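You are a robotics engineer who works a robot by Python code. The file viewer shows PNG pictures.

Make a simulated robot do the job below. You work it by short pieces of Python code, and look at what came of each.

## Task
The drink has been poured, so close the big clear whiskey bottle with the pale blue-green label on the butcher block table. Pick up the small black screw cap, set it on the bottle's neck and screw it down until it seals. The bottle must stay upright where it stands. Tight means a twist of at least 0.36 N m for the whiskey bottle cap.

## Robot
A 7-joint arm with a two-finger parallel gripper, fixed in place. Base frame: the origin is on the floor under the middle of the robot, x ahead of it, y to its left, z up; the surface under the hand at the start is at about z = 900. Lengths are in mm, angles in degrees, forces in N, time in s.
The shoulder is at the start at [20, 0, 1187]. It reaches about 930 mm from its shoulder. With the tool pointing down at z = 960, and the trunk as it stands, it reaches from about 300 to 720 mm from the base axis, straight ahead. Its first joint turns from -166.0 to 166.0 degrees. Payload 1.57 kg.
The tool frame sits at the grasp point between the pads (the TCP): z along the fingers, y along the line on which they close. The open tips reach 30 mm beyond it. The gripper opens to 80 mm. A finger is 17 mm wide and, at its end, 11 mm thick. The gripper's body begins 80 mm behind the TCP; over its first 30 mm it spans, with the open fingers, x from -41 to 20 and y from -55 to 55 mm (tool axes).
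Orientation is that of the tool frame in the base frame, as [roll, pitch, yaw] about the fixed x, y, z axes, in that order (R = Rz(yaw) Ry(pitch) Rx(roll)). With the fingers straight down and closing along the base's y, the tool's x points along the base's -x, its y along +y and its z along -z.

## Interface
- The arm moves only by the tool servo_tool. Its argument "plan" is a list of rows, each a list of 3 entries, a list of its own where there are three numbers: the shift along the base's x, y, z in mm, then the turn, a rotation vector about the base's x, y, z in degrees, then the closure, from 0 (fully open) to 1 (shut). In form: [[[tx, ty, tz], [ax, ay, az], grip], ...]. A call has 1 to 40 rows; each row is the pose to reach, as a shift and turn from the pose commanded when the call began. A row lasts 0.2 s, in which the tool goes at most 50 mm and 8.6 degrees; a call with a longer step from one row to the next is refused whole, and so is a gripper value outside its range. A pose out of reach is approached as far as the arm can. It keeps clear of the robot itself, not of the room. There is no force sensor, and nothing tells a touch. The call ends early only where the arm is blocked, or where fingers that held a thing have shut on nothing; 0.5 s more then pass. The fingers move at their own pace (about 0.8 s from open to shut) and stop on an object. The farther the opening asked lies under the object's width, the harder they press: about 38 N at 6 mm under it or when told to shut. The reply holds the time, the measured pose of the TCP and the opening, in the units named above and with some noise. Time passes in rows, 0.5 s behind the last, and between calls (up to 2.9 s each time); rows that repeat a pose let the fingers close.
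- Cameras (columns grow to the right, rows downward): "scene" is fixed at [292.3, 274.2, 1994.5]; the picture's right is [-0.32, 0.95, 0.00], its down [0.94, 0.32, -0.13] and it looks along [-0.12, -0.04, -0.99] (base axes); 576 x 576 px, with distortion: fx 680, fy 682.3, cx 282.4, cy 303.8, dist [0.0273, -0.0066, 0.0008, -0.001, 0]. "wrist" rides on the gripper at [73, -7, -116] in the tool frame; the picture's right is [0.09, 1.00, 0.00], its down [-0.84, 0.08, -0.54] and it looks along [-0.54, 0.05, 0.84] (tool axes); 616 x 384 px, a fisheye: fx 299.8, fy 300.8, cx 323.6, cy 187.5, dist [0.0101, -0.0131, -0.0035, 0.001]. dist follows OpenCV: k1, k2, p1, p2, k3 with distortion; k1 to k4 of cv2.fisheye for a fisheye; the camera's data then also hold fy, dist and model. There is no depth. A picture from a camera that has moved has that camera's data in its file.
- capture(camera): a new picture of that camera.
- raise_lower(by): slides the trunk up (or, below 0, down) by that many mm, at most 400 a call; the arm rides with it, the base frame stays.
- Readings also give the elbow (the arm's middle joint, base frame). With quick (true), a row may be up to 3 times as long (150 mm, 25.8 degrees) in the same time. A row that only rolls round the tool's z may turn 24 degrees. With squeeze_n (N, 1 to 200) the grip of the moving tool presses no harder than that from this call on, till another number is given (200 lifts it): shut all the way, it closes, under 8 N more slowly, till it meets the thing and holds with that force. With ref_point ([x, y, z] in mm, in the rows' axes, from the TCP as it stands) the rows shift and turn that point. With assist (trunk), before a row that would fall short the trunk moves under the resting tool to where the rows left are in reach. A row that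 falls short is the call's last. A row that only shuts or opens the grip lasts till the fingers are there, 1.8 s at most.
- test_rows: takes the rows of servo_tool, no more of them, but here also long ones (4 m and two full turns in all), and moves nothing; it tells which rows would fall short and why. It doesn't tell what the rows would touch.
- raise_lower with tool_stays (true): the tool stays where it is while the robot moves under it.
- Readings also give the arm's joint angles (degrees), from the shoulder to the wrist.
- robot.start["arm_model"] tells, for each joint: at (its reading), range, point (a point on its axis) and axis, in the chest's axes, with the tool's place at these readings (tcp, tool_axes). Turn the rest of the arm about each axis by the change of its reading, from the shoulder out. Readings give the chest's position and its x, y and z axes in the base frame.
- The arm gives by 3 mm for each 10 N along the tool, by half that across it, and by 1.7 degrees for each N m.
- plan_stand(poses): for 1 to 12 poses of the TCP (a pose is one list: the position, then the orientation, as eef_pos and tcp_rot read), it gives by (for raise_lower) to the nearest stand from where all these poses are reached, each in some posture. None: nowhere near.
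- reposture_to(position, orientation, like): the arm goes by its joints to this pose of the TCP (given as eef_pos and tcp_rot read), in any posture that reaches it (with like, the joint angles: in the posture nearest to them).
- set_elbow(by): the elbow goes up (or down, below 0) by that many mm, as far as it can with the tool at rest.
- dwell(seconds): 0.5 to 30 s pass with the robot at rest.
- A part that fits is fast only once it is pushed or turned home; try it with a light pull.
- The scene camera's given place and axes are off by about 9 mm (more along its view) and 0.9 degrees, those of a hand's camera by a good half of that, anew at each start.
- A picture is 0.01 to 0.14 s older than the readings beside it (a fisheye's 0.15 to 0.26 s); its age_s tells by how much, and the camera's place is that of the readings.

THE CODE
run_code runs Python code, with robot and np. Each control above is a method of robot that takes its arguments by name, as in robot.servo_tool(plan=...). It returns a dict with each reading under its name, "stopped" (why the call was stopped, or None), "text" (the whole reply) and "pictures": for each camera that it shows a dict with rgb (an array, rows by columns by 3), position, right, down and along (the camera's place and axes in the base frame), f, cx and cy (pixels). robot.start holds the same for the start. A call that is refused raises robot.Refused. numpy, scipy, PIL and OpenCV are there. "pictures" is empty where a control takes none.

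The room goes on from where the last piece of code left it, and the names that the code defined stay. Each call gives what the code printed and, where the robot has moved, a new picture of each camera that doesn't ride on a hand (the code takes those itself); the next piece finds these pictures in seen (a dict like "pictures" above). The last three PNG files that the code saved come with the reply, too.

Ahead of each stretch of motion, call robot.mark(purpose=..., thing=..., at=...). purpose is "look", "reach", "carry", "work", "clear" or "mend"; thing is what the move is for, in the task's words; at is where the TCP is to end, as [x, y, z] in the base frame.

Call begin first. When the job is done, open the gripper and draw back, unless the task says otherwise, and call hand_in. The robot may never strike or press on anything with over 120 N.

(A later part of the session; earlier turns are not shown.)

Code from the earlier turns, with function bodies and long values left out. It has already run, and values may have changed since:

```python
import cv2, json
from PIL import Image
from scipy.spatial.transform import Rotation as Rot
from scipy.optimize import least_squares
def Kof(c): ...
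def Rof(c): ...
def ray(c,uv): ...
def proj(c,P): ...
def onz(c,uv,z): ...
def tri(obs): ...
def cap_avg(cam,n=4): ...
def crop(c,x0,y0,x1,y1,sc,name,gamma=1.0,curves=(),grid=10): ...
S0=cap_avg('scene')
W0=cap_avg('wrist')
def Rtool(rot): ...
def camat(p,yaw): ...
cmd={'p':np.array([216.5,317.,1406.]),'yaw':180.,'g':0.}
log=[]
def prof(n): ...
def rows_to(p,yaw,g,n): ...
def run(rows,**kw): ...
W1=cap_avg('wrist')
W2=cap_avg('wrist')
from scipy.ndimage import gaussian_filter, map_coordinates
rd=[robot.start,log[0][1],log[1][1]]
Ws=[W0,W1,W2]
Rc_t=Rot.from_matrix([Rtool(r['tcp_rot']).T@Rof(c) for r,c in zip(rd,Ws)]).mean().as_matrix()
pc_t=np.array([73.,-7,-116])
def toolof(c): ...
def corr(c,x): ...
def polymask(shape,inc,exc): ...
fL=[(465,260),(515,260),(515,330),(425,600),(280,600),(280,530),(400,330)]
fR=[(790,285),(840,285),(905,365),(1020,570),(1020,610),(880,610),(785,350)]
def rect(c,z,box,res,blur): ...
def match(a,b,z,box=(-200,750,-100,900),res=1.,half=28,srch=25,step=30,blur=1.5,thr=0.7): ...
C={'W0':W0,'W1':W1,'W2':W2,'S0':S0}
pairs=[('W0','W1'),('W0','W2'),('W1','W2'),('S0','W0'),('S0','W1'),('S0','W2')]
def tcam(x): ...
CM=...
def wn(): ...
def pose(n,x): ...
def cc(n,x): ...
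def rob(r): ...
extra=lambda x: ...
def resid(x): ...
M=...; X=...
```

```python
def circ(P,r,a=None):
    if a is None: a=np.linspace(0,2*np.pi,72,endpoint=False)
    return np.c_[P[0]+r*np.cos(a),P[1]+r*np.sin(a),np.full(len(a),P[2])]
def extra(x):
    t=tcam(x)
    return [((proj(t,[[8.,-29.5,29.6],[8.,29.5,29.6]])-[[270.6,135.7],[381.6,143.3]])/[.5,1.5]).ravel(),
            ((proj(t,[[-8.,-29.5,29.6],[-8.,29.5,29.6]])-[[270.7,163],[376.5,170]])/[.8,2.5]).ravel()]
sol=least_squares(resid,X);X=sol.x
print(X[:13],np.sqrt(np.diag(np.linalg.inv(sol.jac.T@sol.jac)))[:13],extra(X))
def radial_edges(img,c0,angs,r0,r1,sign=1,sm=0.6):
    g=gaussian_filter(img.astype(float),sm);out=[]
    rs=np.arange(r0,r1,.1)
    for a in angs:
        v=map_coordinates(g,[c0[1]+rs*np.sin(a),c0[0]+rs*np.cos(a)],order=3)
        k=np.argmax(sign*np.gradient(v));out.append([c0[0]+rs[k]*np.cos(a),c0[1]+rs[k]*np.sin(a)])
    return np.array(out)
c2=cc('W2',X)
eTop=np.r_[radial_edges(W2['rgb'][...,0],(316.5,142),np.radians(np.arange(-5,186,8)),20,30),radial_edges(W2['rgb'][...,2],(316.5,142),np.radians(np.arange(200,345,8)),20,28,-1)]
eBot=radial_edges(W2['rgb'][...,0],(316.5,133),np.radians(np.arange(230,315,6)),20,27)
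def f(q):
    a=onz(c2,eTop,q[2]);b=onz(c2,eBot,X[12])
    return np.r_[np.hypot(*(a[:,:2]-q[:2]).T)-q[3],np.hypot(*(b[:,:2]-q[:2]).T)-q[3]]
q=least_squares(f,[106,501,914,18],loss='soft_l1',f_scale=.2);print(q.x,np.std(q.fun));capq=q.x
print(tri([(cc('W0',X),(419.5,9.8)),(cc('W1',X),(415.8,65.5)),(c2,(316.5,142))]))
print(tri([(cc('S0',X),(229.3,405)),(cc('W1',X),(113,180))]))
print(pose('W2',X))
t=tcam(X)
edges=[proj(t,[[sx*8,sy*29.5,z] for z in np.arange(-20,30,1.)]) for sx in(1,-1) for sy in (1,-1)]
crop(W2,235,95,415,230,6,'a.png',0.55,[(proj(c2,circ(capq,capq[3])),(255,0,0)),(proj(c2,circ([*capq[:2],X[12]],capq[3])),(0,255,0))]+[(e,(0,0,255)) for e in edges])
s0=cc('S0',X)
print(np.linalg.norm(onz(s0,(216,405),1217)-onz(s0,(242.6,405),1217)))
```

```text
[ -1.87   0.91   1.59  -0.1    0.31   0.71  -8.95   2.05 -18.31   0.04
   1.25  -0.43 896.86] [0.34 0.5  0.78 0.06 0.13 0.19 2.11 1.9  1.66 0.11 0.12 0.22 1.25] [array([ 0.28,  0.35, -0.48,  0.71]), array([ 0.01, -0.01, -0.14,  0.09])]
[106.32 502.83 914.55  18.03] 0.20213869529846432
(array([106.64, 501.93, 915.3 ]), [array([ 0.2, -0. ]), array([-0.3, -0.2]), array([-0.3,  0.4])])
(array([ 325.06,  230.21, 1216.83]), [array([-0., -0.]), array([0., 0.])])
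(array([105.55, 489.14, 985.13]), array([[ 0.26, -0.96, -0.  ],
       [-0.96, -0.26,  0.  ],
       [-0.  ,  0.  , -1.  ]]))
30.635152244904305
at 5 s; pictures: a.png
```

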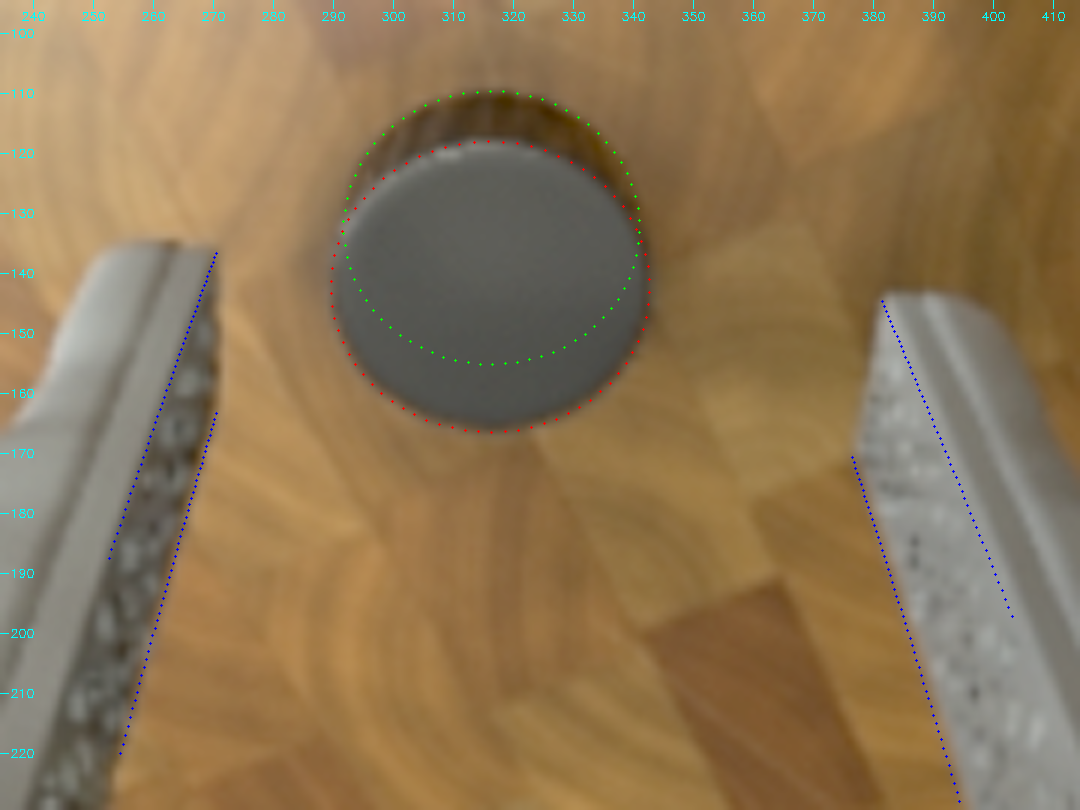

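```python
robot.mark(purpose='reach',thing='small black screw cap',at=[106.3,502.8,930])
r=run(rows_to(cmd['p']+[0.6,13.5,-55],285,0.33,4))
W3=cap_avg('wrist'); print(toolof(W3)[0])
t=tcam(X)
crop(W3,235,95,415,230,6,'a.png',0.55,[(proj(t,circ([0,0,15.3],18)),(255,0,0)),(proj(t,circ([0,0,33.2],18)),(0,255,0))])
```

```text
cmd [107.6 503.5 930. ] 285.0 | None 6.1 [106.8, 503.1, 929.1] [179.9, -0.2, -75.1] 54.8 [-71.3, 47.1, 12.3, 97.6, -14.9, 37.1, -13.3] [0.3, -0.4, 1187.4] []
[106.71 502.71 931.4 ]
at 6 s; pictures: scene, a.png
```

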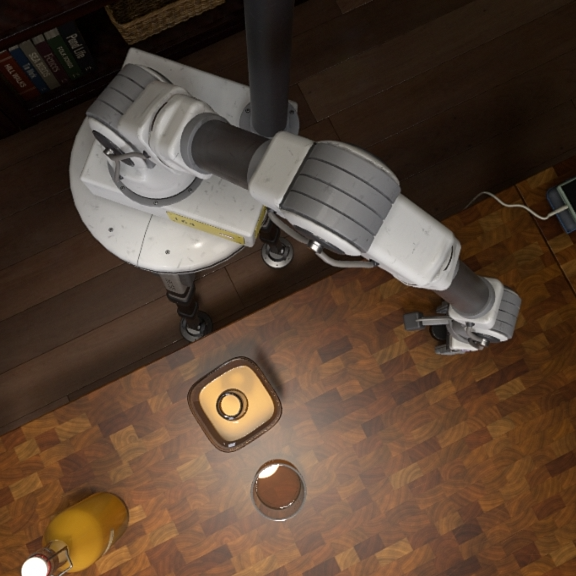

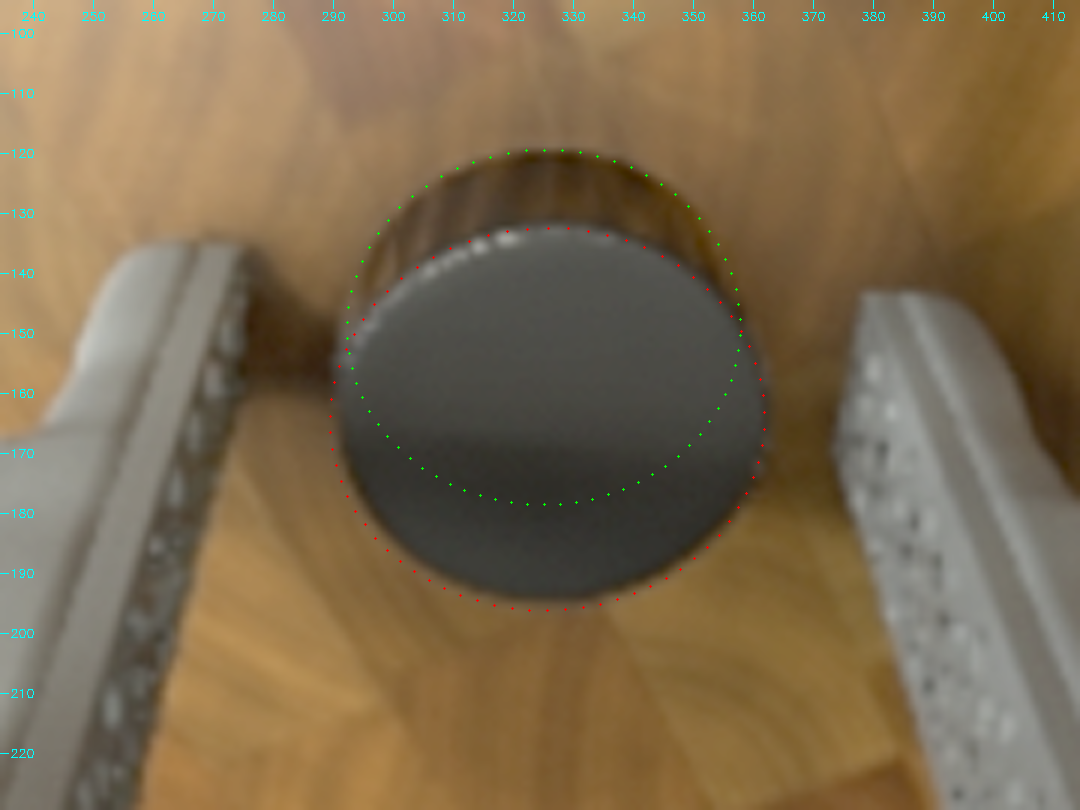

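```python
r=run([[[0,0,0],[0,0,0],1.0]])
W4=cap_avg('wrist')
crop(W4,235,95,415,230,6,'a.png',0.55,[(proj(t,circ([0,0,15.3],18)),(255,0,0)),(proj(t,circ([0,0,33.2],18)),(0,255,0))])
def bez(P,s):
    P=np.array(P,float);return (1-s)**3*P[0]+3*s*(1-s)**2*P[1]+3*s*s*(1-s)*P[2]+s**3*P[3]
P=[cmd['p'],cmd['p']+[0,0,170],[185,405,1325],[300,261,1295]]
n=17
carry=[[(bez(P,s)-cmd['p']).tolist(),[0,0,float(60*s**1.3)],1.0] for s in prof(n)]
print(np.linalg.norm(np.diff([[0,0,0]]+[c[0] for c in carry],axis=0),axis=1))
print(np.array([c[0] for c in carry])+cmd['p'])
end=(np.array([325,230,1236])-cmd['p']).tolist()
print(robot.test_rows(plan=carry+[[end,[0,0,85],1.]]+[[end,[0,0,85-a],1.] for a in range(40,321,40)])['text'])
```

```text
cmd [107.6 503.5 930. ] 285.0 | None 6.9 [106.7, 503.4, 929.0] [180.0, -0.2, -75.2] 35.3 [-71.4, 47.1, 12.2, 97.7, -15.0, 37.0, -13.1] [0.4, -0.0, 1187.3] []
[13.43 19.38 25.33 31.03 36.15 40.31 43.18 44.5  44.25 42.59 39.89 36.55
 32.88 28.96 24.69 19.88 14.44]
[[ 107.76  503.3   943.43]
 [ 108.52  502.34  962.77]
 [ 110.38  499.97  987.92]
 [ 113.9   495.49 1018.42]
 [ 119.61  488.25 1053.38]
 [ 127.9   477.74 1091.4 ]
 [ 138.97  463.7  1130.7 ]
 [ 152.81  446.2  1169.21]
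 [ 169.1   425.6  1204.82]
 [ 187.33  402.6  1235.68]
 [ 206.75  378.11 1260.47]
 [ 226.5   353.25 1278.56]
 [ 245.66  329.16 1290.11]
 [ 263.33  306.98 1296.03]
 [ 278.68  287.71 1297.71]
 [ 291.07  272.19 1296.83]
 [ 300.    261.   1295.  ]]
every row is in reach
at 7 s; pictures: scene, a.png
```

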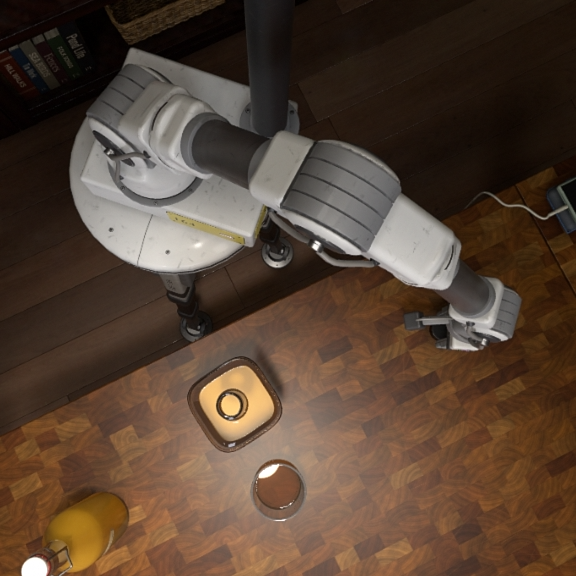

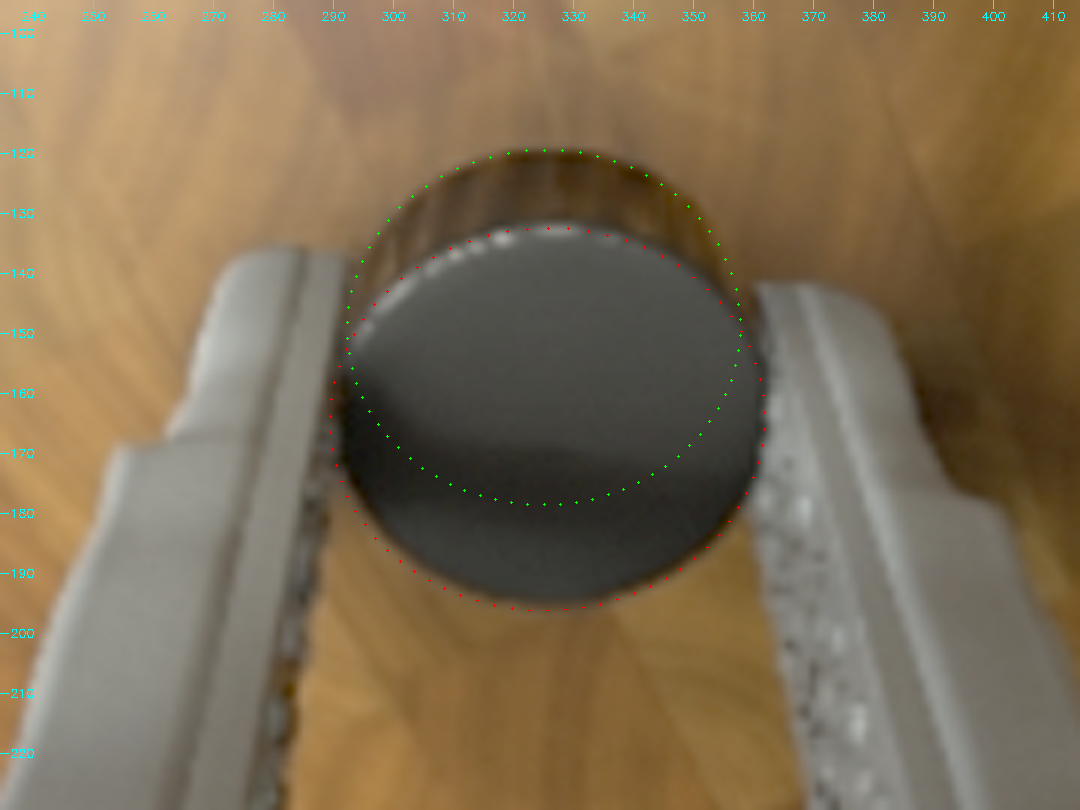

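```python
robot.mark(purpose='carry',thing='small black screw cap',at=[325,230,1240])
r=run(carry)
W5=cap_avg('wrist'); print(toolof(W5)[0]); CM['W5']=(cmd['p'].copy(),cmd['yaw'],r)
Image.fromarray(W5['rgb']).resize((1232,768),Image.LANCZOS).save('a.png')
crop(W5,270,20,430,200,6,'b.png',0.7,[(proj(t,circ([0,0,15.3],18)),(255,0,0)),(proj(t,circ([0,0,33.2],18)),(0,255,0))])
```

```text
cmd [ 300.  261. 1295.] 345.0 | None 10.7 [299.6, 259.4, 1295.9] [180.0, 0.0, -15.0] 35.3 [-27.0, 1.2, 16.2, 98.9, -0.3, 80.1, -121.8] [0.4, -0.0, 1187.3] []
[ 300.31  259.47 1295.87]
at 11 s; pictures: scene, a.png, b.png
```

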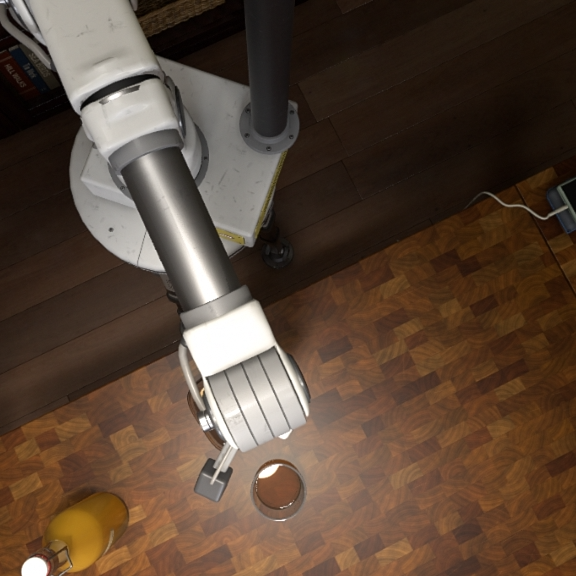

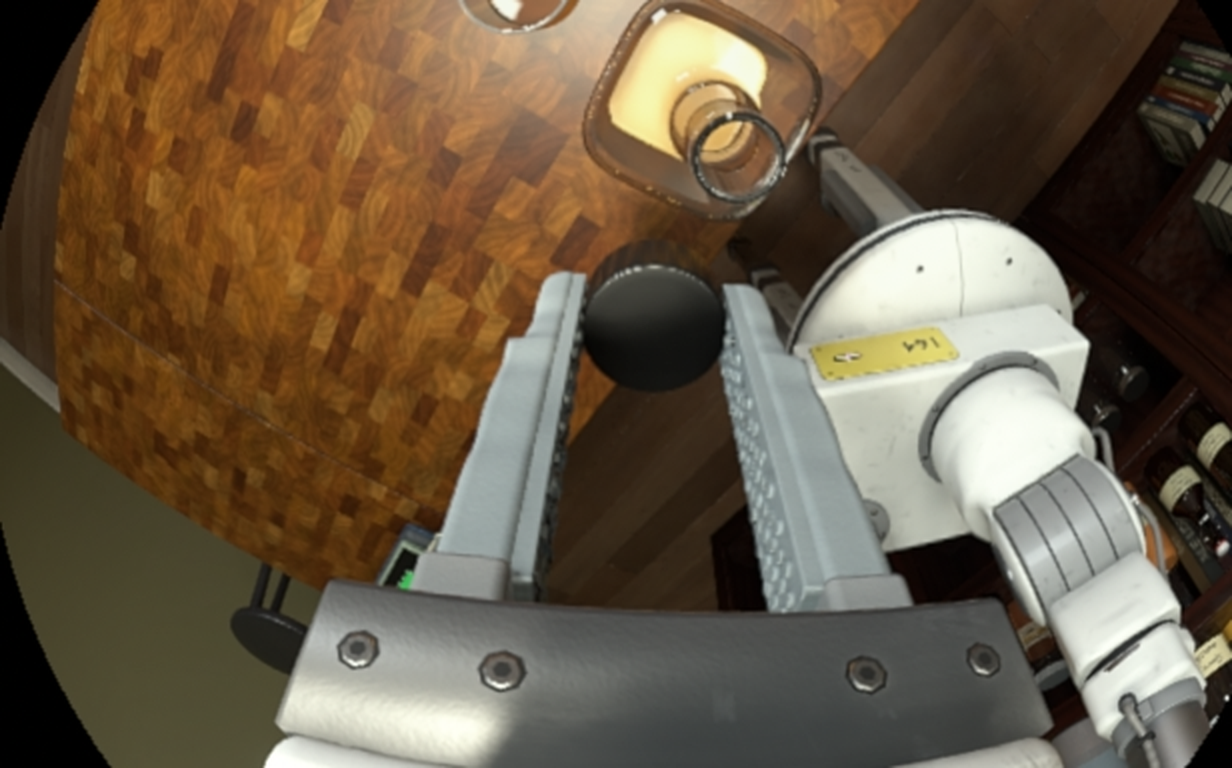

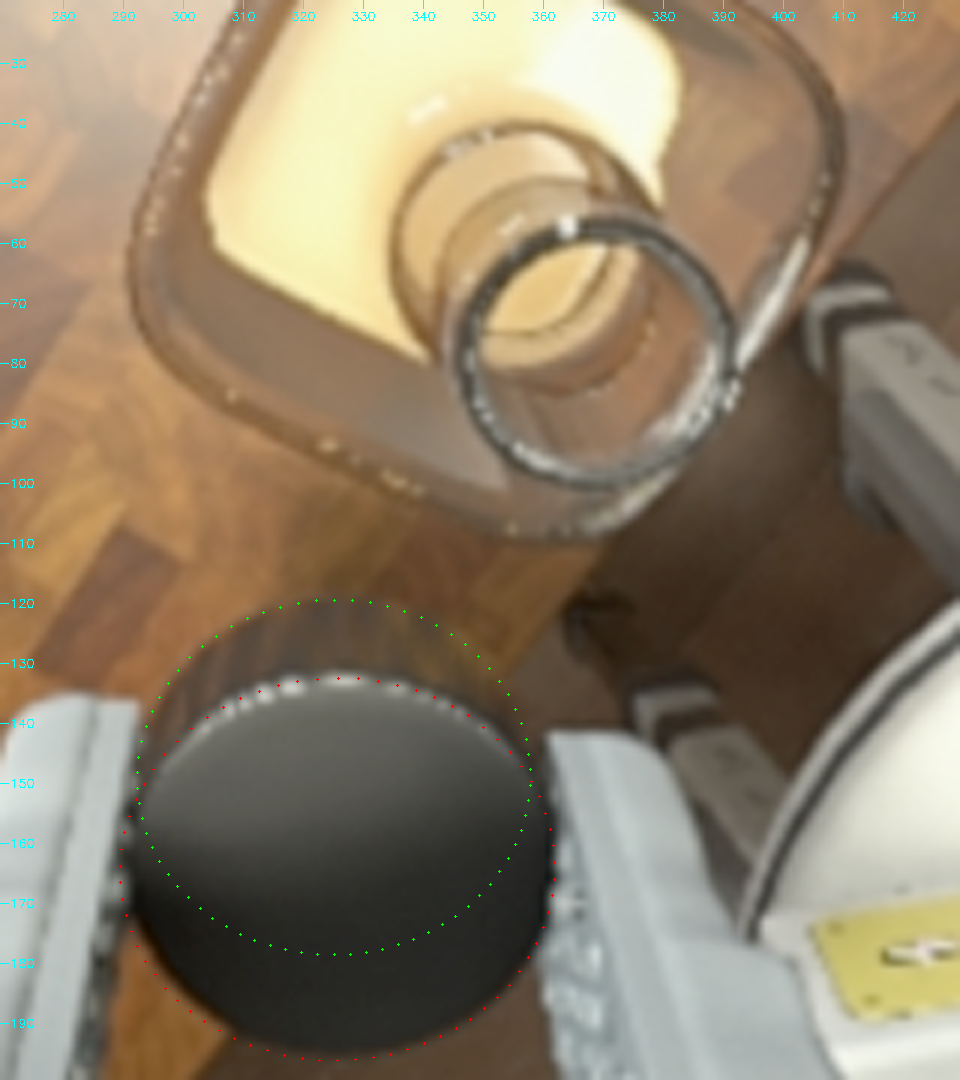

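```python
W5['mask']=polymask((384,616),[[(110,5),(445,5),(480,50),(570,50),(570,160),(640,215),(570,260),(530,270),(480,380),(435,515),(390,520),(350,570),(300,565),(75,420),(65,250)]],[])
C['W5']=W5
X=np.r_[X,np.zeros(6)]
for p in [('W0','W5'),('W1','W5'),('S0','W5'),('W5','W2')]:
    M[p]=match(cc(p[0],X),cc(p[1],X),X[12],srch=8);print(p,len(M[p]))
sol=least_squares(resid,X);X=sol.x
print(X,np.std(sol.fun)*.3)
c5=cc('W5',X);t=tcam(X)
N,e=tri([(cc('S0',X),(229.3,405)),(cc('W1',X),(113,180)),(c5,(369.3,78.2))]);print(N,e)
print(tri([(cc('W1',X),(113,180)),(c5,(369.3,78.2))]))
print(pose('W5',X)[0],cmd['p'])
crop(W5,335,45,405,112,14,'a.png',0.7,[(proj(c5,circ(N,15.3)),(255,0,0)),(proj(c5,circ(N,12.5)),(0,255,0))])
crop(W1,90,155,140,205,18,'b.png',0.7,[(proj(cc('W1',X),circ(N,15.3)),(255,0,0)),(proj(cc('W1',X),circ(N,12.5)),(0,255,0))])
# cap in the hand
eT=np.r_[radial_edges(W3['rgb'][...,0],(326.5,163),np.radians(np.arange(10,171,8)),28,40),radial_edges(W3['rgb'][...,2],(326.5,163),np.radians(np.arange(210,335,8)),28,38,-1)]
eB=radial_edges(W3['rgb'][...,0],(326,149),np.radians(np.arange(230,315,6)),26,34)
def f(q):
    a=onz(t,eT,q[2]);b=onz(t,eB,q[3])
    return np.r_[np.hypot(*(a[:,:2]-q[:2]).T)-q[4],np.hypot(*(b[:,:2]-q[:2]).T)-q[4],(q[3]-33.2)]
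print(least_squares(f,[0,0,15,33,18],loss='soft_l1',f_scale=.2).x)
```

```text
('W0', 'W5') 157
('W1', 'W5') 131
('S0', 'W5') 118
('W5', 'W2') 80
[ -1.45   0.81   1.23  -0.11   0.03   1.07  -8.59   2.27 -20.56   0.1
   1.18  -0.06 895.97  -0.59   0.29  -0.47  -0.01   0.     0.24   0.62
  -1.2    1.12   0.02   0.01  -0.27   0.44  -0.7   -0.91  -0.09  -0.03
   0.26  -0.5    1.64   0.22   0.04   0.09  -0.26] 0.09371885656915889
[ 324.54  227.95 1217.15] [array([-0.4, -0.5]), array([-0.3,  0. ]), array([-1.3, -0.3])]
(array([ 324.34,  227.62, 1217.08]), [array([-0.5, -0.3]), array([-0.8, -0.1])])
[ 299.47  261.59 1295.82] [ 300.  261. 1295.]
[ 0.48  0.09 15.32 33.2  17.74]
at 11 s; pictures: a.png, b.png
```

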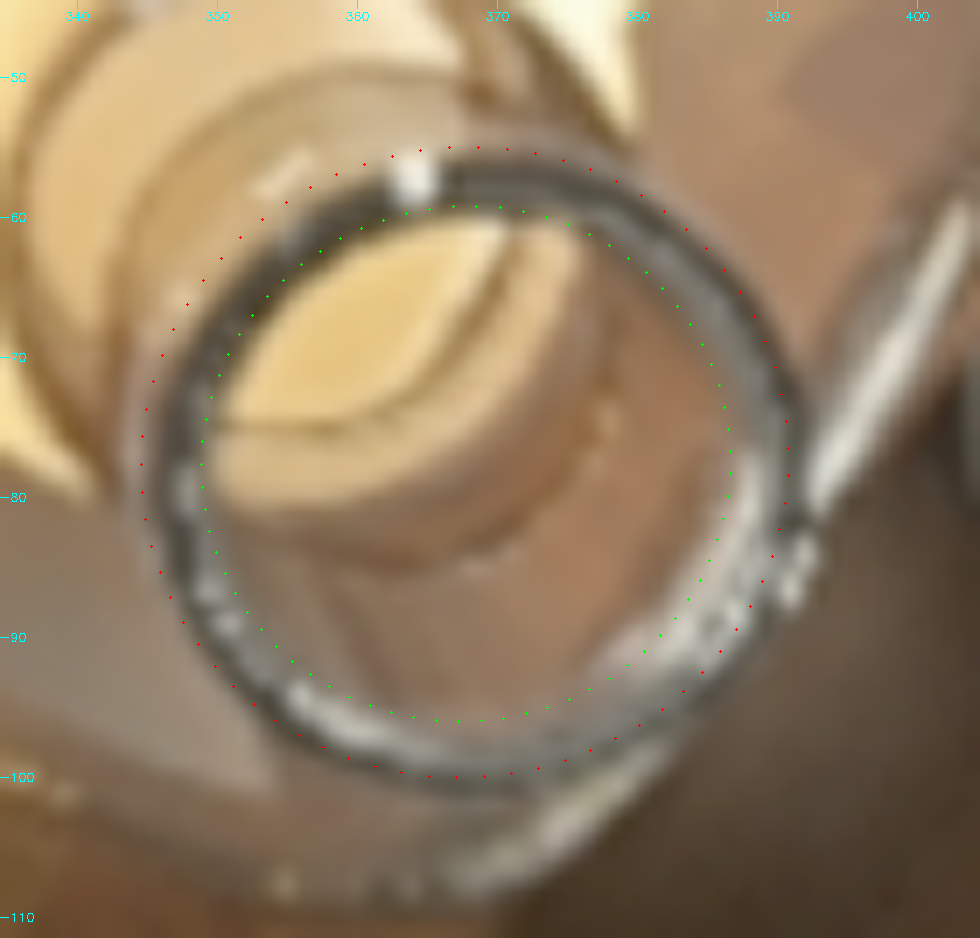

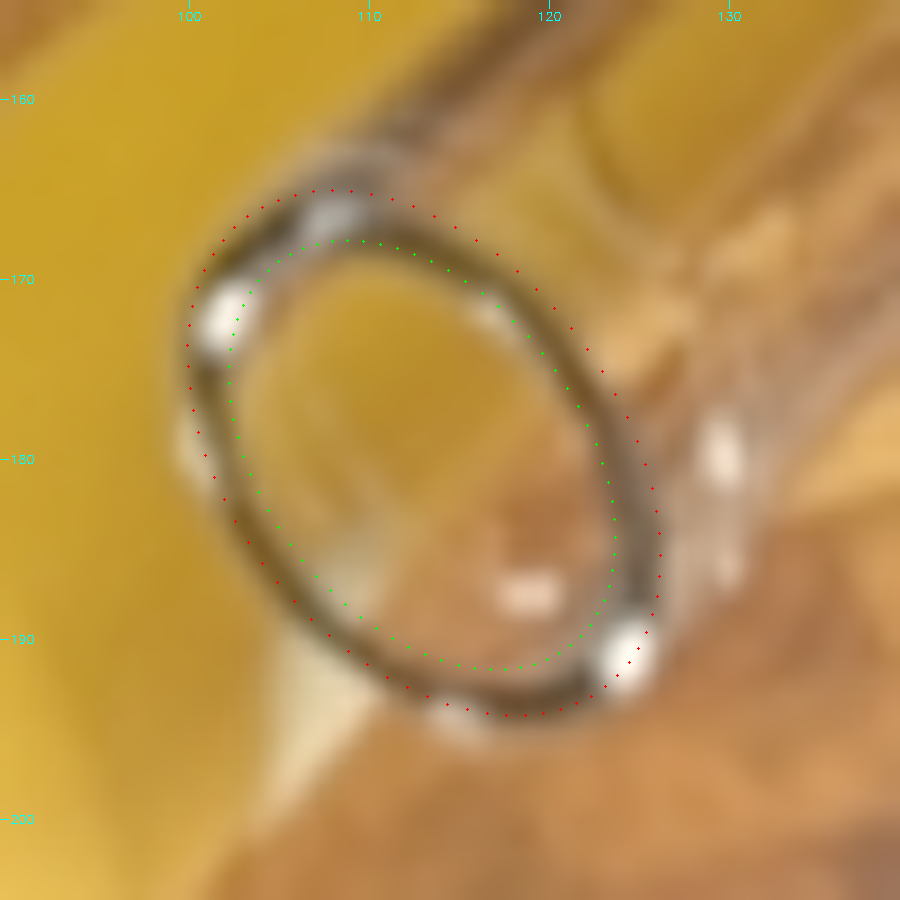

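```python
N5=onz(c5,(369.2,78.4),1217.1);print(N5)
d=N5-pose('W5',X)[0];print(d)
tgt=np.r_[cmd['p'][:2]+d[:2]+[-0.3,0.4],1269]
r=run(rows_to(tgt,376,1.0,6))
W6=cap_avg('wrist'); print(toolof(W6)[0]); CM['W6']=(cmd['p'].copy(),cmd['yaw'],r)
Image.fromarray(W6['rgb']).resize((1232,768),Image.LANCZOS).save('a.png')
h=1269.8-1217.1
crop(W6,280,60,375,150,11,'b.png',0.7,[(proj(t,circ([0.3,0,h],15.3)),(255,0,0)),(proj(t,circ([0.3,0,h],12.5)),(0,255,0))])
```

```text
[ 324.05  227.18 1217.1 ]
[ 24.58 -34.41 -78.72]
cmd [ 324.28  226.99 1269.  ] 376.0 | None 12.3 [324.7, 227.2, 1268.0] [-180.0, 0.2, 15.8] 35.3 [-23.3, 1.5, 13.6, 103.0, -0.3, 75.7, -158.9] [0.4, -0.1, 1187.3] []
[ 326.83  226.17 1268.65]
at 12 s; pictures: scene, a.png, b.png
```

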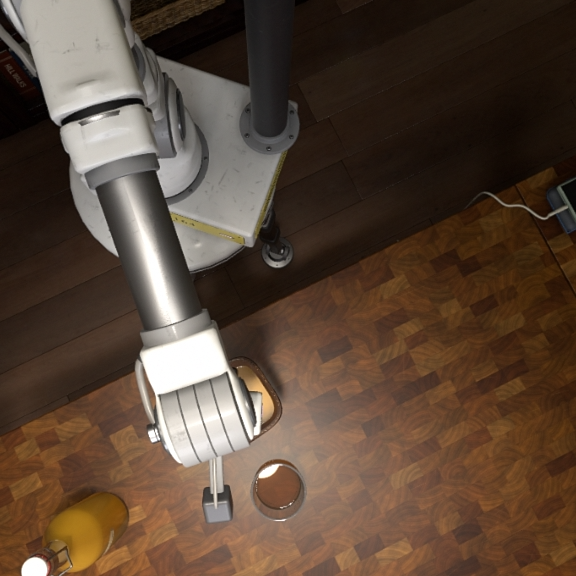

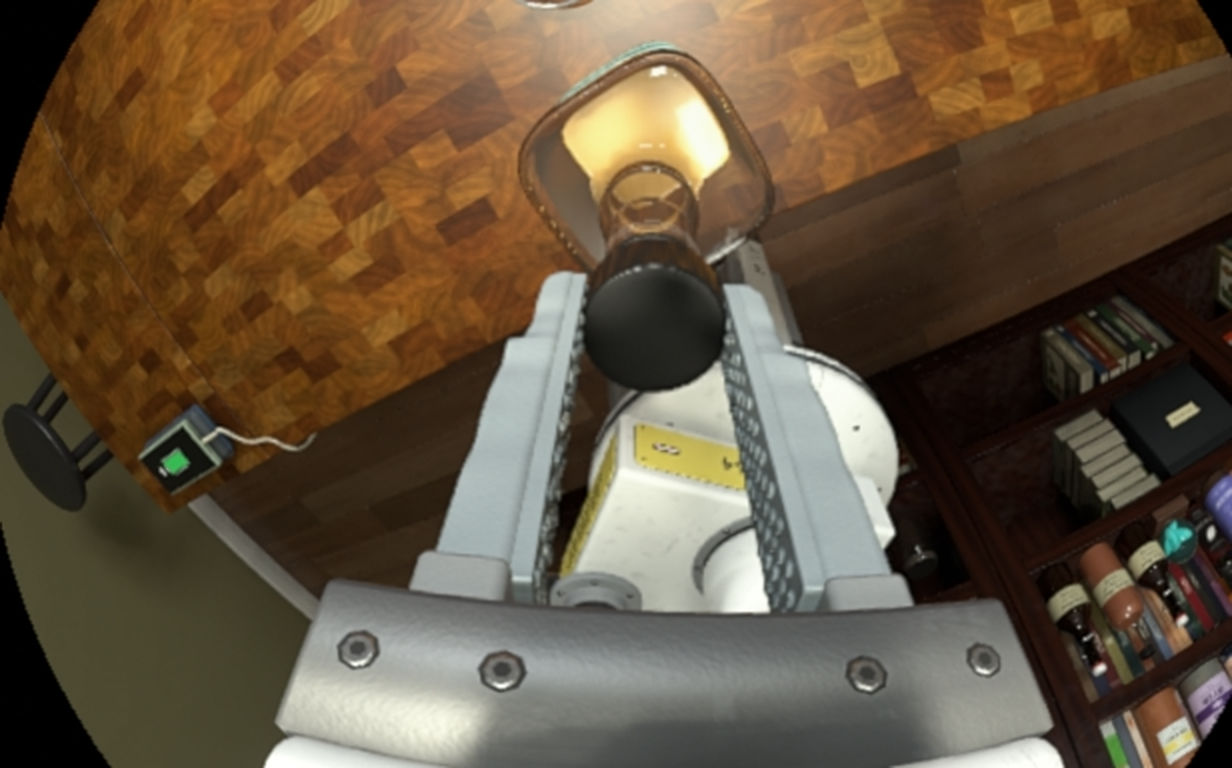

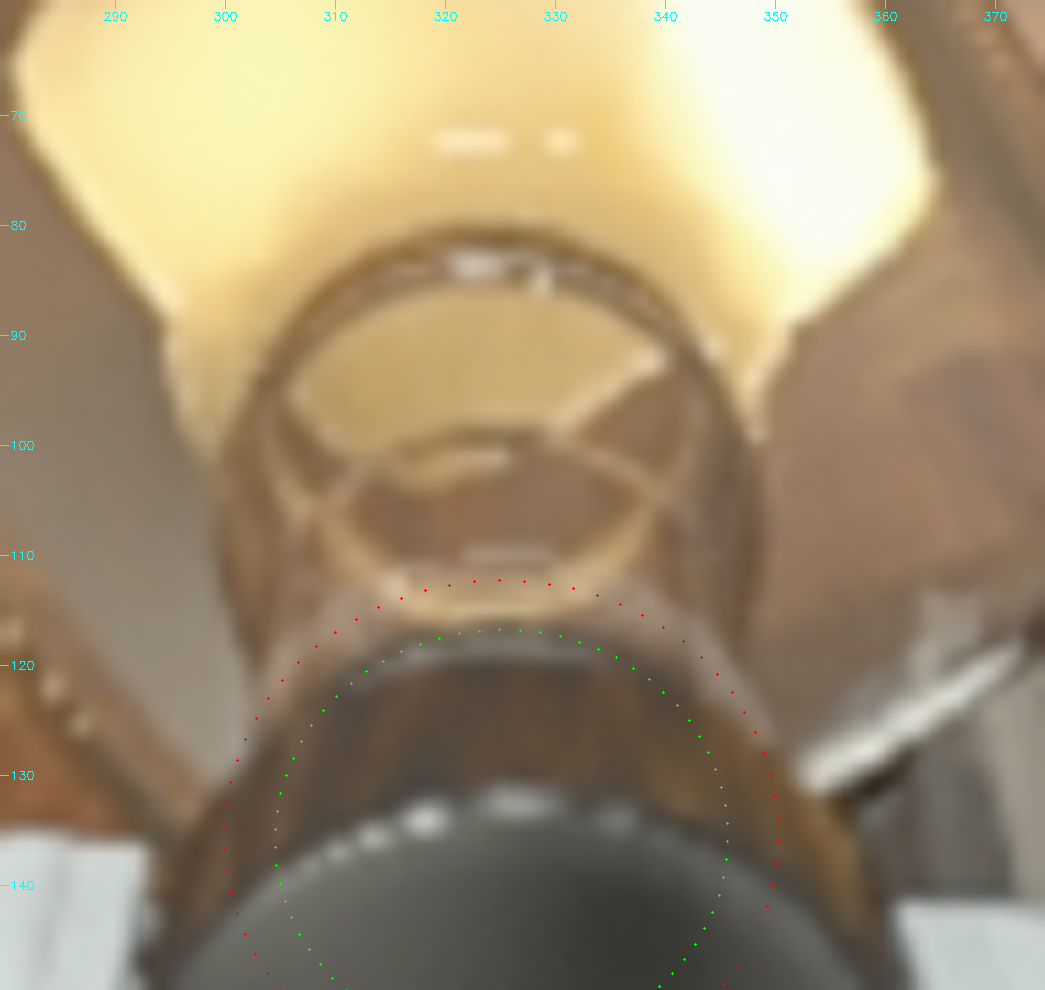

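```python
W6['mask']=polymask((384,616),[[(115,5),(505,5),(520,20),(610,20),(620,5),(1175,5),(1210,45),(1000,115),(790,195),(780,150),(700,30),(620,30),(505,130),(505,190),(545,260),(520,300),(490,335),(330,410),(200,390),(120,440),(15,300),(10,240)]],[])
C['W6']=W6
X=np.r_[X,np.zeros(6)]
for p in [('W0','W6'),('W1','W6'),('S0','W6'),('W5','W6')]:
    M[p]=match(cc(p[0],X),cc(p[1],X),X[12],srch=8,box=(-200,800,-300,900));print(p,len(M[p]))
extra0=extra
def extra(x):
    N,e=tri([(cc('S0',x),(229.3,405)),(cc('W1',x),(113,180)),(cc('W5',x),(369.2,78.4))])
    return extra0(x)+[(proj(cc(n,x),N)-uv)/.3 for n,uv in [('S0',(229.3,405)),('W1',(113,180)),('W5',(369.2,78.4))]]
sol=least_squares(resid,X);X=sol.x
print(X[:13],X[13:].reshape(-1,6),np.std(sol.fun)*.3)
c5=cc('W5',X);c6=cc('W6',X);t=tcam(X)
N,e=tri([(cc('S0',X),(229.3,405)),(cc('W1',X),(113,180)),(c5,(369.2,78.4))]);print(N,e)
p6,R6=pose('W6',X);print(p6,cmd['p'],R6.T@(N-p6),Rot.from_matrix(R6).as_euler('xyz',degrees=True))
print(least_squares(f,[0,0,15,33,18],loss='soft_l1',f_scale=.2).x)
crop(W5,335,45,405,112,14,'a.png',0.7,[(proj(c5,circ(N,15.1)),(255,0,0))])
crop(W6,290,90,360,150,14,'b.png',0.7,[(proj(c6,circ(N,15.1)),(255,0,0))])
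```

```text
('W0', 'W6') 55
('W1', 'W6') 49
('S0', 'W6') 42
('W5', 'W6') 51
[ -1.1    0.68   0.92  -0.13  -0.14   1.3   -8.91   0.77 -20.85   0.03
   1.17  -0.02 895.94] [[-0.59  0.11 -0.48 -0.01 -0.02  0.48]
 [ 0.71 -1.38  1.03  0.02 -0.   -0.03]
 [ 0.45 -0.74 -1.11 -0.13 -0.04  0.5 ]
 [-0.55  1.38  0.37 -0.02  0.08 -0.01]
 [-0.05  0.67  0.16  0.04  0.04 -0.99]] 0.13019176704715824
[ 324.41  227.48 1217.25] [array([-0.3, -0.3]), array([-0.2,  0. ]), array([-1. , -0.2])]
[ 325.21  227.45 1268.71] [ 324.28  226.99 1269.  ] [-0.61 -0.2  51.46] [-179.96    0.18   14.93]
[ 0.62  0.02 15.3  33.2  17.76]
at 12 s; pictures: a.png, b.png
```

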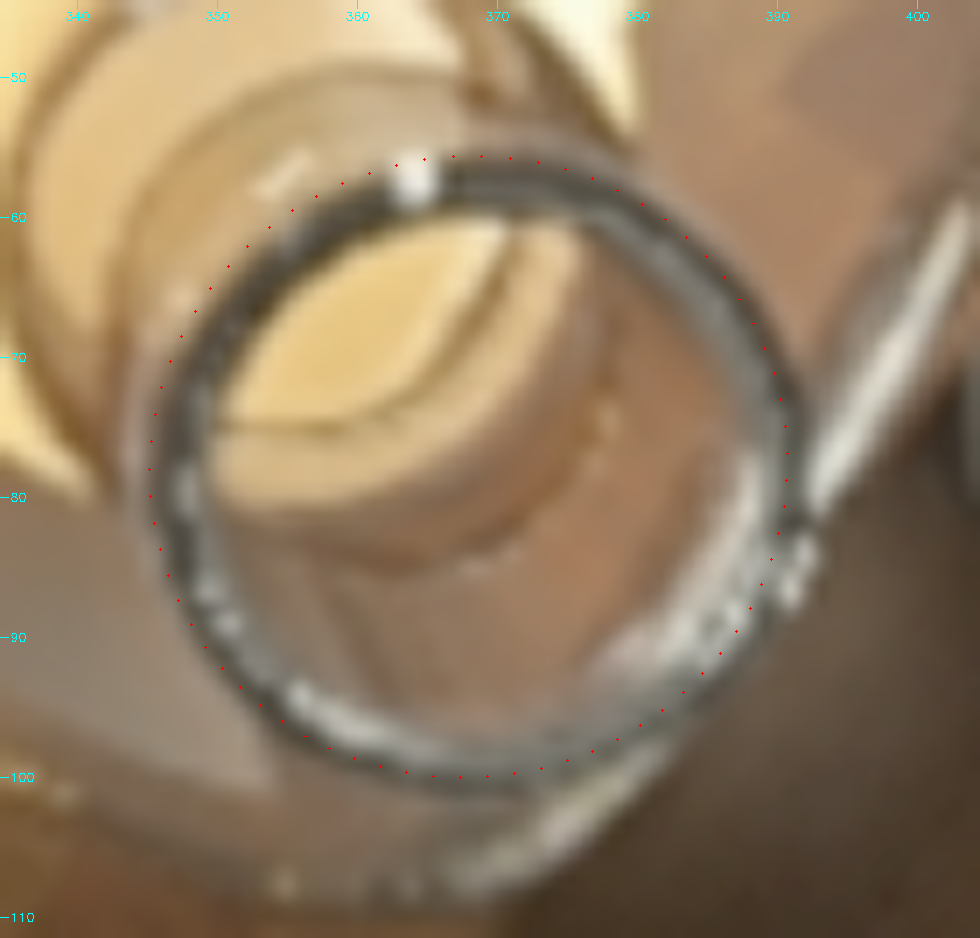

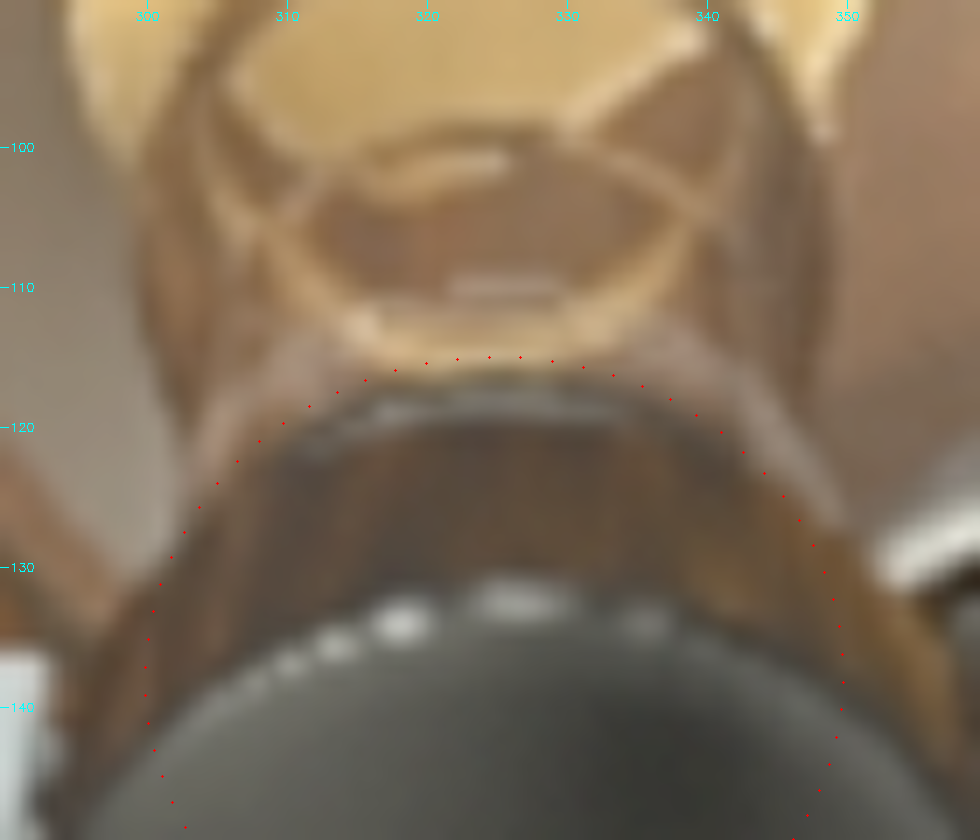

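```python
W6b=cap_avg('wrist');print(W6['age_s'],W6b['age_s'],toolof(W6b)[0],np.abs(W6b['rgb'].astype(float)-W6['rgb']).mean())
W6b['mask']=W6['mask']
def locate(c,refs=('W0','W1','S0','W5'),init=None,srch=8):
    c0=dict(c)
    if init is not None:
        for k in ['position','right','down','along']: c0[k]=init[k]
    else: c0=corr(c,X[:6])
    for it in range(2):
        Pw=[];uv=[]
        for n in refs:
            a=cc(n,X);m=match(a,c0,X[12],srch=srch,box=(-200,800,-300,900))
            if len(m)>1: Pw.append(onz(a,m[:,:2],X[12]));uv.append(m[:,2:])
        Pw=np.concatenate(Pw);uv=np.concatenate(uv)
        s=least_squares(lambda e:(proj(corr(c0,e),Pw)-uv).ravel(),np.zeros(6),loss='soft_l1',f_scale=.2)
        c0=corr(c0,s.x)
    t=tcam(X);R=Rof(c0)@Rof(t).T;p=c0['position']-R@t['position']
    print(len(uv),'rms',round(np.std(s.fun),2),'tcp',p,Rot.from_matrix(R).as_euler('xyz',degrees=True))
    return c0,p,R
locate(W6,init=c6);c6b,p6b,R6b=locate(W6b,srch=14)
print(R6b.T@(N-p6b))
crop(W6b,290,90,360,150,14,'b.png',0.7,[(proj(c6b,circ(N,15.1)),(255,0,0))])
```

```text
0.201 0.201 [ 326.83  226.17 1268.65] 5.561056998556999
531 rms 0.06 tcp [ 325.48  227.31 1268.86] [-179.96    0.22   14.91]
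546 rms 0.07 tcp [ 325.5   227.32 1268.85] [-179.96    0.23   14.91]
[-0.81 -0.4  51.6 ]
at 12 s; pictures: b.png
```

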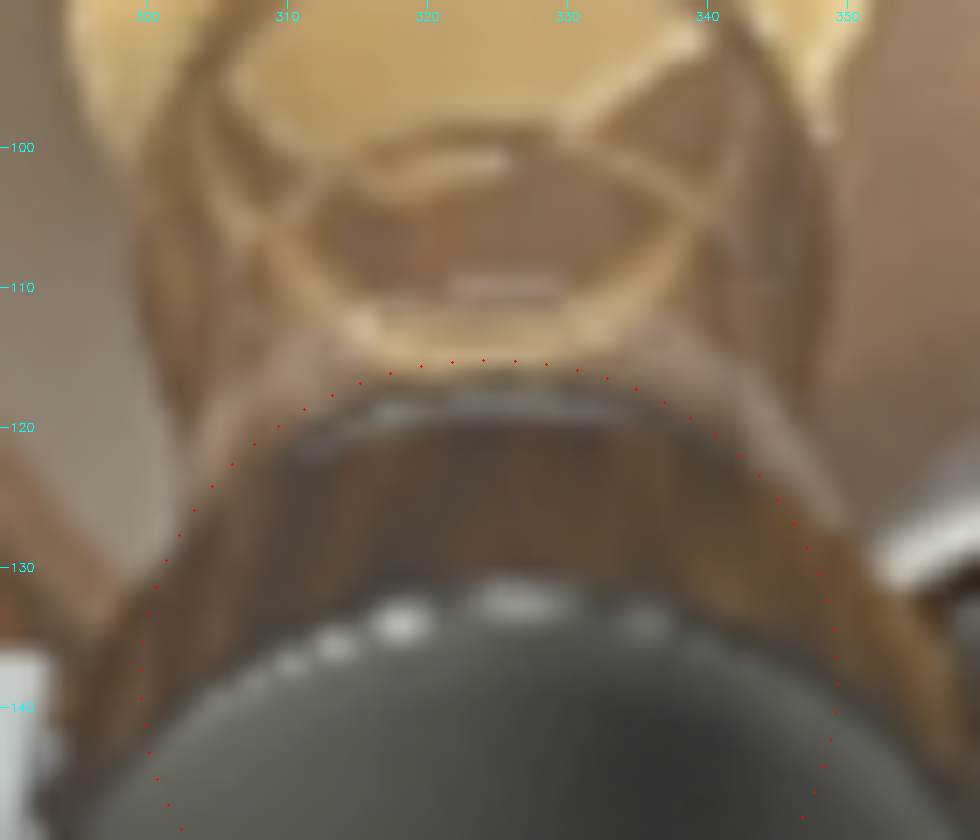

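```python
r=robot.dwell(seconds=0.5);print(r['text'])
W7=cap_avg('wrist');W7['mask']=W6['mask'];C['W7']=W7;CM['W7']=(cmd['p'].copy(),cmd['yaw'],r);print(toolof(W7)[0])
c7,p7,R7=locate(W7,srch=14)
print({n:C[n]['age_s'] for n in C})
for n in ['W0','W1','S0','W5']: M[(n,'W7')]=match(cc(n,X),c7,X[12],srch=6,box=(-200,800,-300,900))
def last(p0,y0,p1,y1,n): k=1-prof(n)[-2]; return (np.array(p1)-p0)*k,(y1-y0)*k
LS={'W0':(np.zeros(3),0),'W7':(np.zeros(3),0),'W1':last(CM['W0'][0],180,CM['W1'][0],208,5),'W2':last(CM['W1'][0],208,CM['W2'][0],285,13),
    'W5':(np.array(carry[-1][0])-carry[-2][0],carry[-1][1][2]-carry[-2][1][2]),'W6':last(CM['W5'][0],345,CM['W6'][0],376,6)}
nw=len(wn())
def pose(n,x):
    i=wn().index(n);e=x[13+6*i:19+6*i];lam=x[13+6*nw+i]
    p,R=toolof(C[n]);r=CM[n][2]
    p=(p+np.array(r['eef_pos'])+CM[n][0])/3
    R=Rot.from_matrix([R,Rtool(r['tcp_rot']),Rtool([180,0,CM[n][1]])]).mean()
    return p+e[:3]-lam*LS[n][0],(Rot.from_rotvec(np.radians(e[3:]-[0,0,lam*LS[n][1]]))*R).as_matrix()
extra1=extra
def extra(x): return extra1(x)+[(x[13+6*nw:]-0.15)/0.25]
X=np.r_[X,np.zeros(6),np.zeros(nw)]
sol=least_squares(resid,X);X=sol.x
print(X[:13],X[13:13+6*nw].reshape(-1,6),X[-nw:],np.std(sol.fun)*.3)
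t=tcam(X);c7=cc('W7',X);p7,R7=pose('W7',X)
N,e=tri([(cc('S0',X),(229.3,405)),(cc('W1',X),(113,180)),(cc('W5',X),(369.2,78.4))]);print(N,e)
print(p7,cmd['p'],R7.T@(N-p7))
print(least_squares(f,[0,0,15,33,18],loss='soft_l1',f_scale=.2).x)
crop(W7,290,90,360,150,14,'b.png',0.7,[(proj(c7,circ(N,15.1)),(255,0,0))])
```

```text
time: 12.8
eef_pos: [324.4, 227.7, 1268.2]
tcp_rot: [-180.0, 0.2, 15.8]
grip_width: 35.3
joint angles: [-23.3, 1.5, 13.7, 103.0, -0.4, 75.7, -158.8]
elbow: [55.6, 22.3, 1545.1]
trunk travel left (down, up): [-367.0, 113.0]
chest position: [0.4, -0.0, 1187.3]
chest axes: [[1.0, 0.0, 0.0], [0.0, 1.0, 0.0], [0.0, 0.0, 1.0]]
[ 326.47  226.6  1268.82]
530 rms 0.07 tcp [ 327.09  226.04 1267.68] [-179.95    0.22   16.4 ]
{'W0': 0.209, 'W1': 0.209, 'W2': 0.185, 'S0': 0.077, 'W5': 0.184, 'W6': 0.201, 'W7': 0.211}
[ -1.52   0.4    0.78  -0.14   0.18   0.78  -7.7    0.43 -19.75   0.03
   1.15  -0.13 898.17] [[-0.63  0.33 -0.14  0.02  0.01 -0.01]
 [ 0.11 -0.04 -0.3   0.03  0.03 -0.02]
 [ 0.06 -0.36  0.39 -0.11 -0.01  0.04]
 [ 0.33 -0.02  0.5  -0.03  0.08 -0.02]
 [-0.39  0.11 -0.32  0.04  0.02 -0.01]
 [ 0.49  0.01 -0.2   0.05  0.06 -0.  ]] [0.15 0.14 0.   0.24 0.48 0.15] 0.08224795888179331
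[ 323.59  228.56 1218.52] [array([-0.3, -0.3]), array([-0.2, -0. ]), array([-1. , -0.1])]
[ 325.54  227.11 1268.48] [ 324.28  226.99 1269.  ] [-1.31 -1.9  49.96]
[ 0.94  0.29 15.31 33.2  17.77]
at 13 s; pictures: scene, b.png
```

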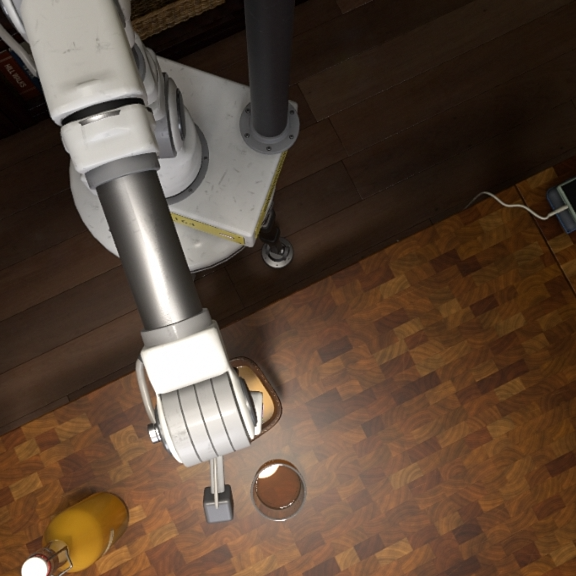

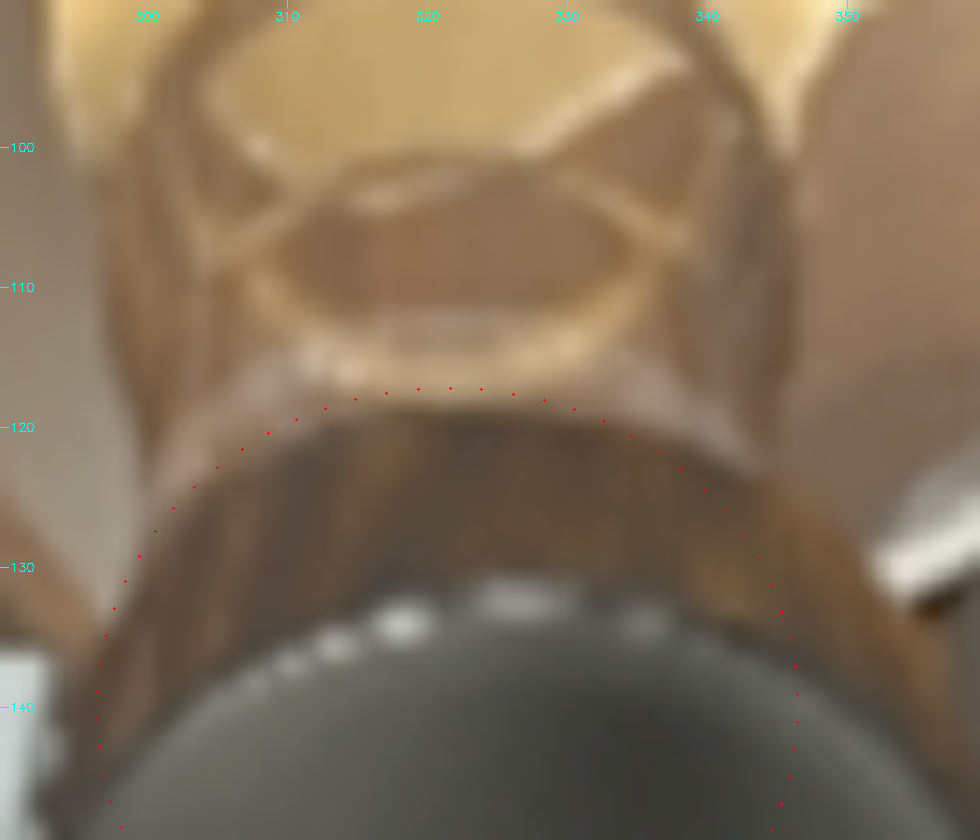

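```python
W4['mask']=polymask((384,616),[[(160,5),(1000,5),(1040,300),(1040,500),(900,590),(600,595),(300,560),(200,600),(30,450),(20,280)]],[[(530,260),(600,220),(700,220),(780,280),(820,360),(940,600),(780,620),(720,400),(590,400),(540,610),(380,600),(490,330)]])
c4=corr(W4,X[:6]);a=cc('W2',X)
for it in range(3):
    m=match(a,c4,X[12],box=(-100,320,380,720),res=.5,srch=10,blur=.7,step=24)
    Pw=onz(a,m[:,:2],X[12]);s=least_squares(lambda e:(proj(corr(c4,e),Pw)-m[:,2:]).ravel(),np.zeros(6),loss='soft_l1',f_scale=.2);c4=corr(c4,s.x)
R4=Rof(c4)@Rof(t).T;p4=c4['position']-R4@t['position'];print(len(m),np.std(s.fun),p4,Rot.from_matrix(R4).as_euler('xyz',degrees=True))
zb=p4[2]-X[12]
eT=np.r_[radial_edges(W4['rgb'][...,0],(326.5,163),np.radians(np.arange(35,146,6)),28,40),radial_edges(W4['rgb'][...,2],(326.5,163),np.radians(np.arange(275,325,6)),28,38,-1)]
eB=radial_edges(W4['rgb'][...,0],(326,149),np.radians(np.arange(225,320,6)),26,34)
def f(q):
    a=onz(t,eT,q[2]);b=onz(t,eB,zb)
    return np.r_[np.hypot(*(a[:,:2]-q[:2]).T)-q[3],np.hypot(*(b[:,:2]-q[:2]).T)-q[3]]
q=least_squares(f,[0,0,15,18],loss='soft_l1',f_scale=.2).x;print(q,zb)
crop(W4,280,110,375,205,10,'a.png',0.55,[(proj(t,circ(q[:3],q[3])),(255,0,0)),(proj(t,circ([q[0],q[1],zb],q[3])),(0,255,0))])
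# rim: joint circle fit on three views
c1,c5,c6,s0=[cc(n,X) for n in('W1','W5','W6','S0')]
e5=radial_edges(W5['rgb'][...,0],(369,78.3),np.radians(np.r_[np.arange(85,250,8),np.arange(275,335,8),45,52,60]),21.5,24.5)
e6=radial_edges(W6['rgb'][...,0],(325,139),np.radians(np.arange(240,300,5)),21,26)
e1=[]
for a_ in np.radians(np.arange(0,360,12)):
    uv=proj(c1,circ(N,14.8,np.array([a_])));d=uv-[113,180];r_=np.hypot(*d)
    e1.append(radial_edges(W1['rgb'][...,0],(113,180),[np.arctan2(d[1],d[0])],r_-1.5,r_+1.5)[0])
e1=np.array(e1)
def g(q): return np.concatenate([(np.hypot(*(onz(c,e,q[2])[:,:2]-q[:2]).T)-q[3])*w for c,e,w in[(c5,e5,1),(c6,e6,1),(c1,e1,.5)]])
s=least_squares(g,[*N,15],loss='soft_l1',f_scale=.15);Nq=s.x;print(Nq,np.median(np.abs(s.fun)),R7.T@(Nq[:3]-p7))
print('shift needed',Nq[:3]-(p7+R7@[q[0],q[1],zb]))
```

```text
178 0.15854265766092318 [107.43 503.15 930.69] [-179.99   -0.13  -75.04]
[ 1.25  0.34 14.44 17.85] 32.52306019795981
[ 323.19  228.22 1219.41   15.48] 0.14819413771679857 [-1.8  -1.68 49.08]
shift needed [ -3.54   1.1  -16.54]
at 13 s; pictures: a.png
```

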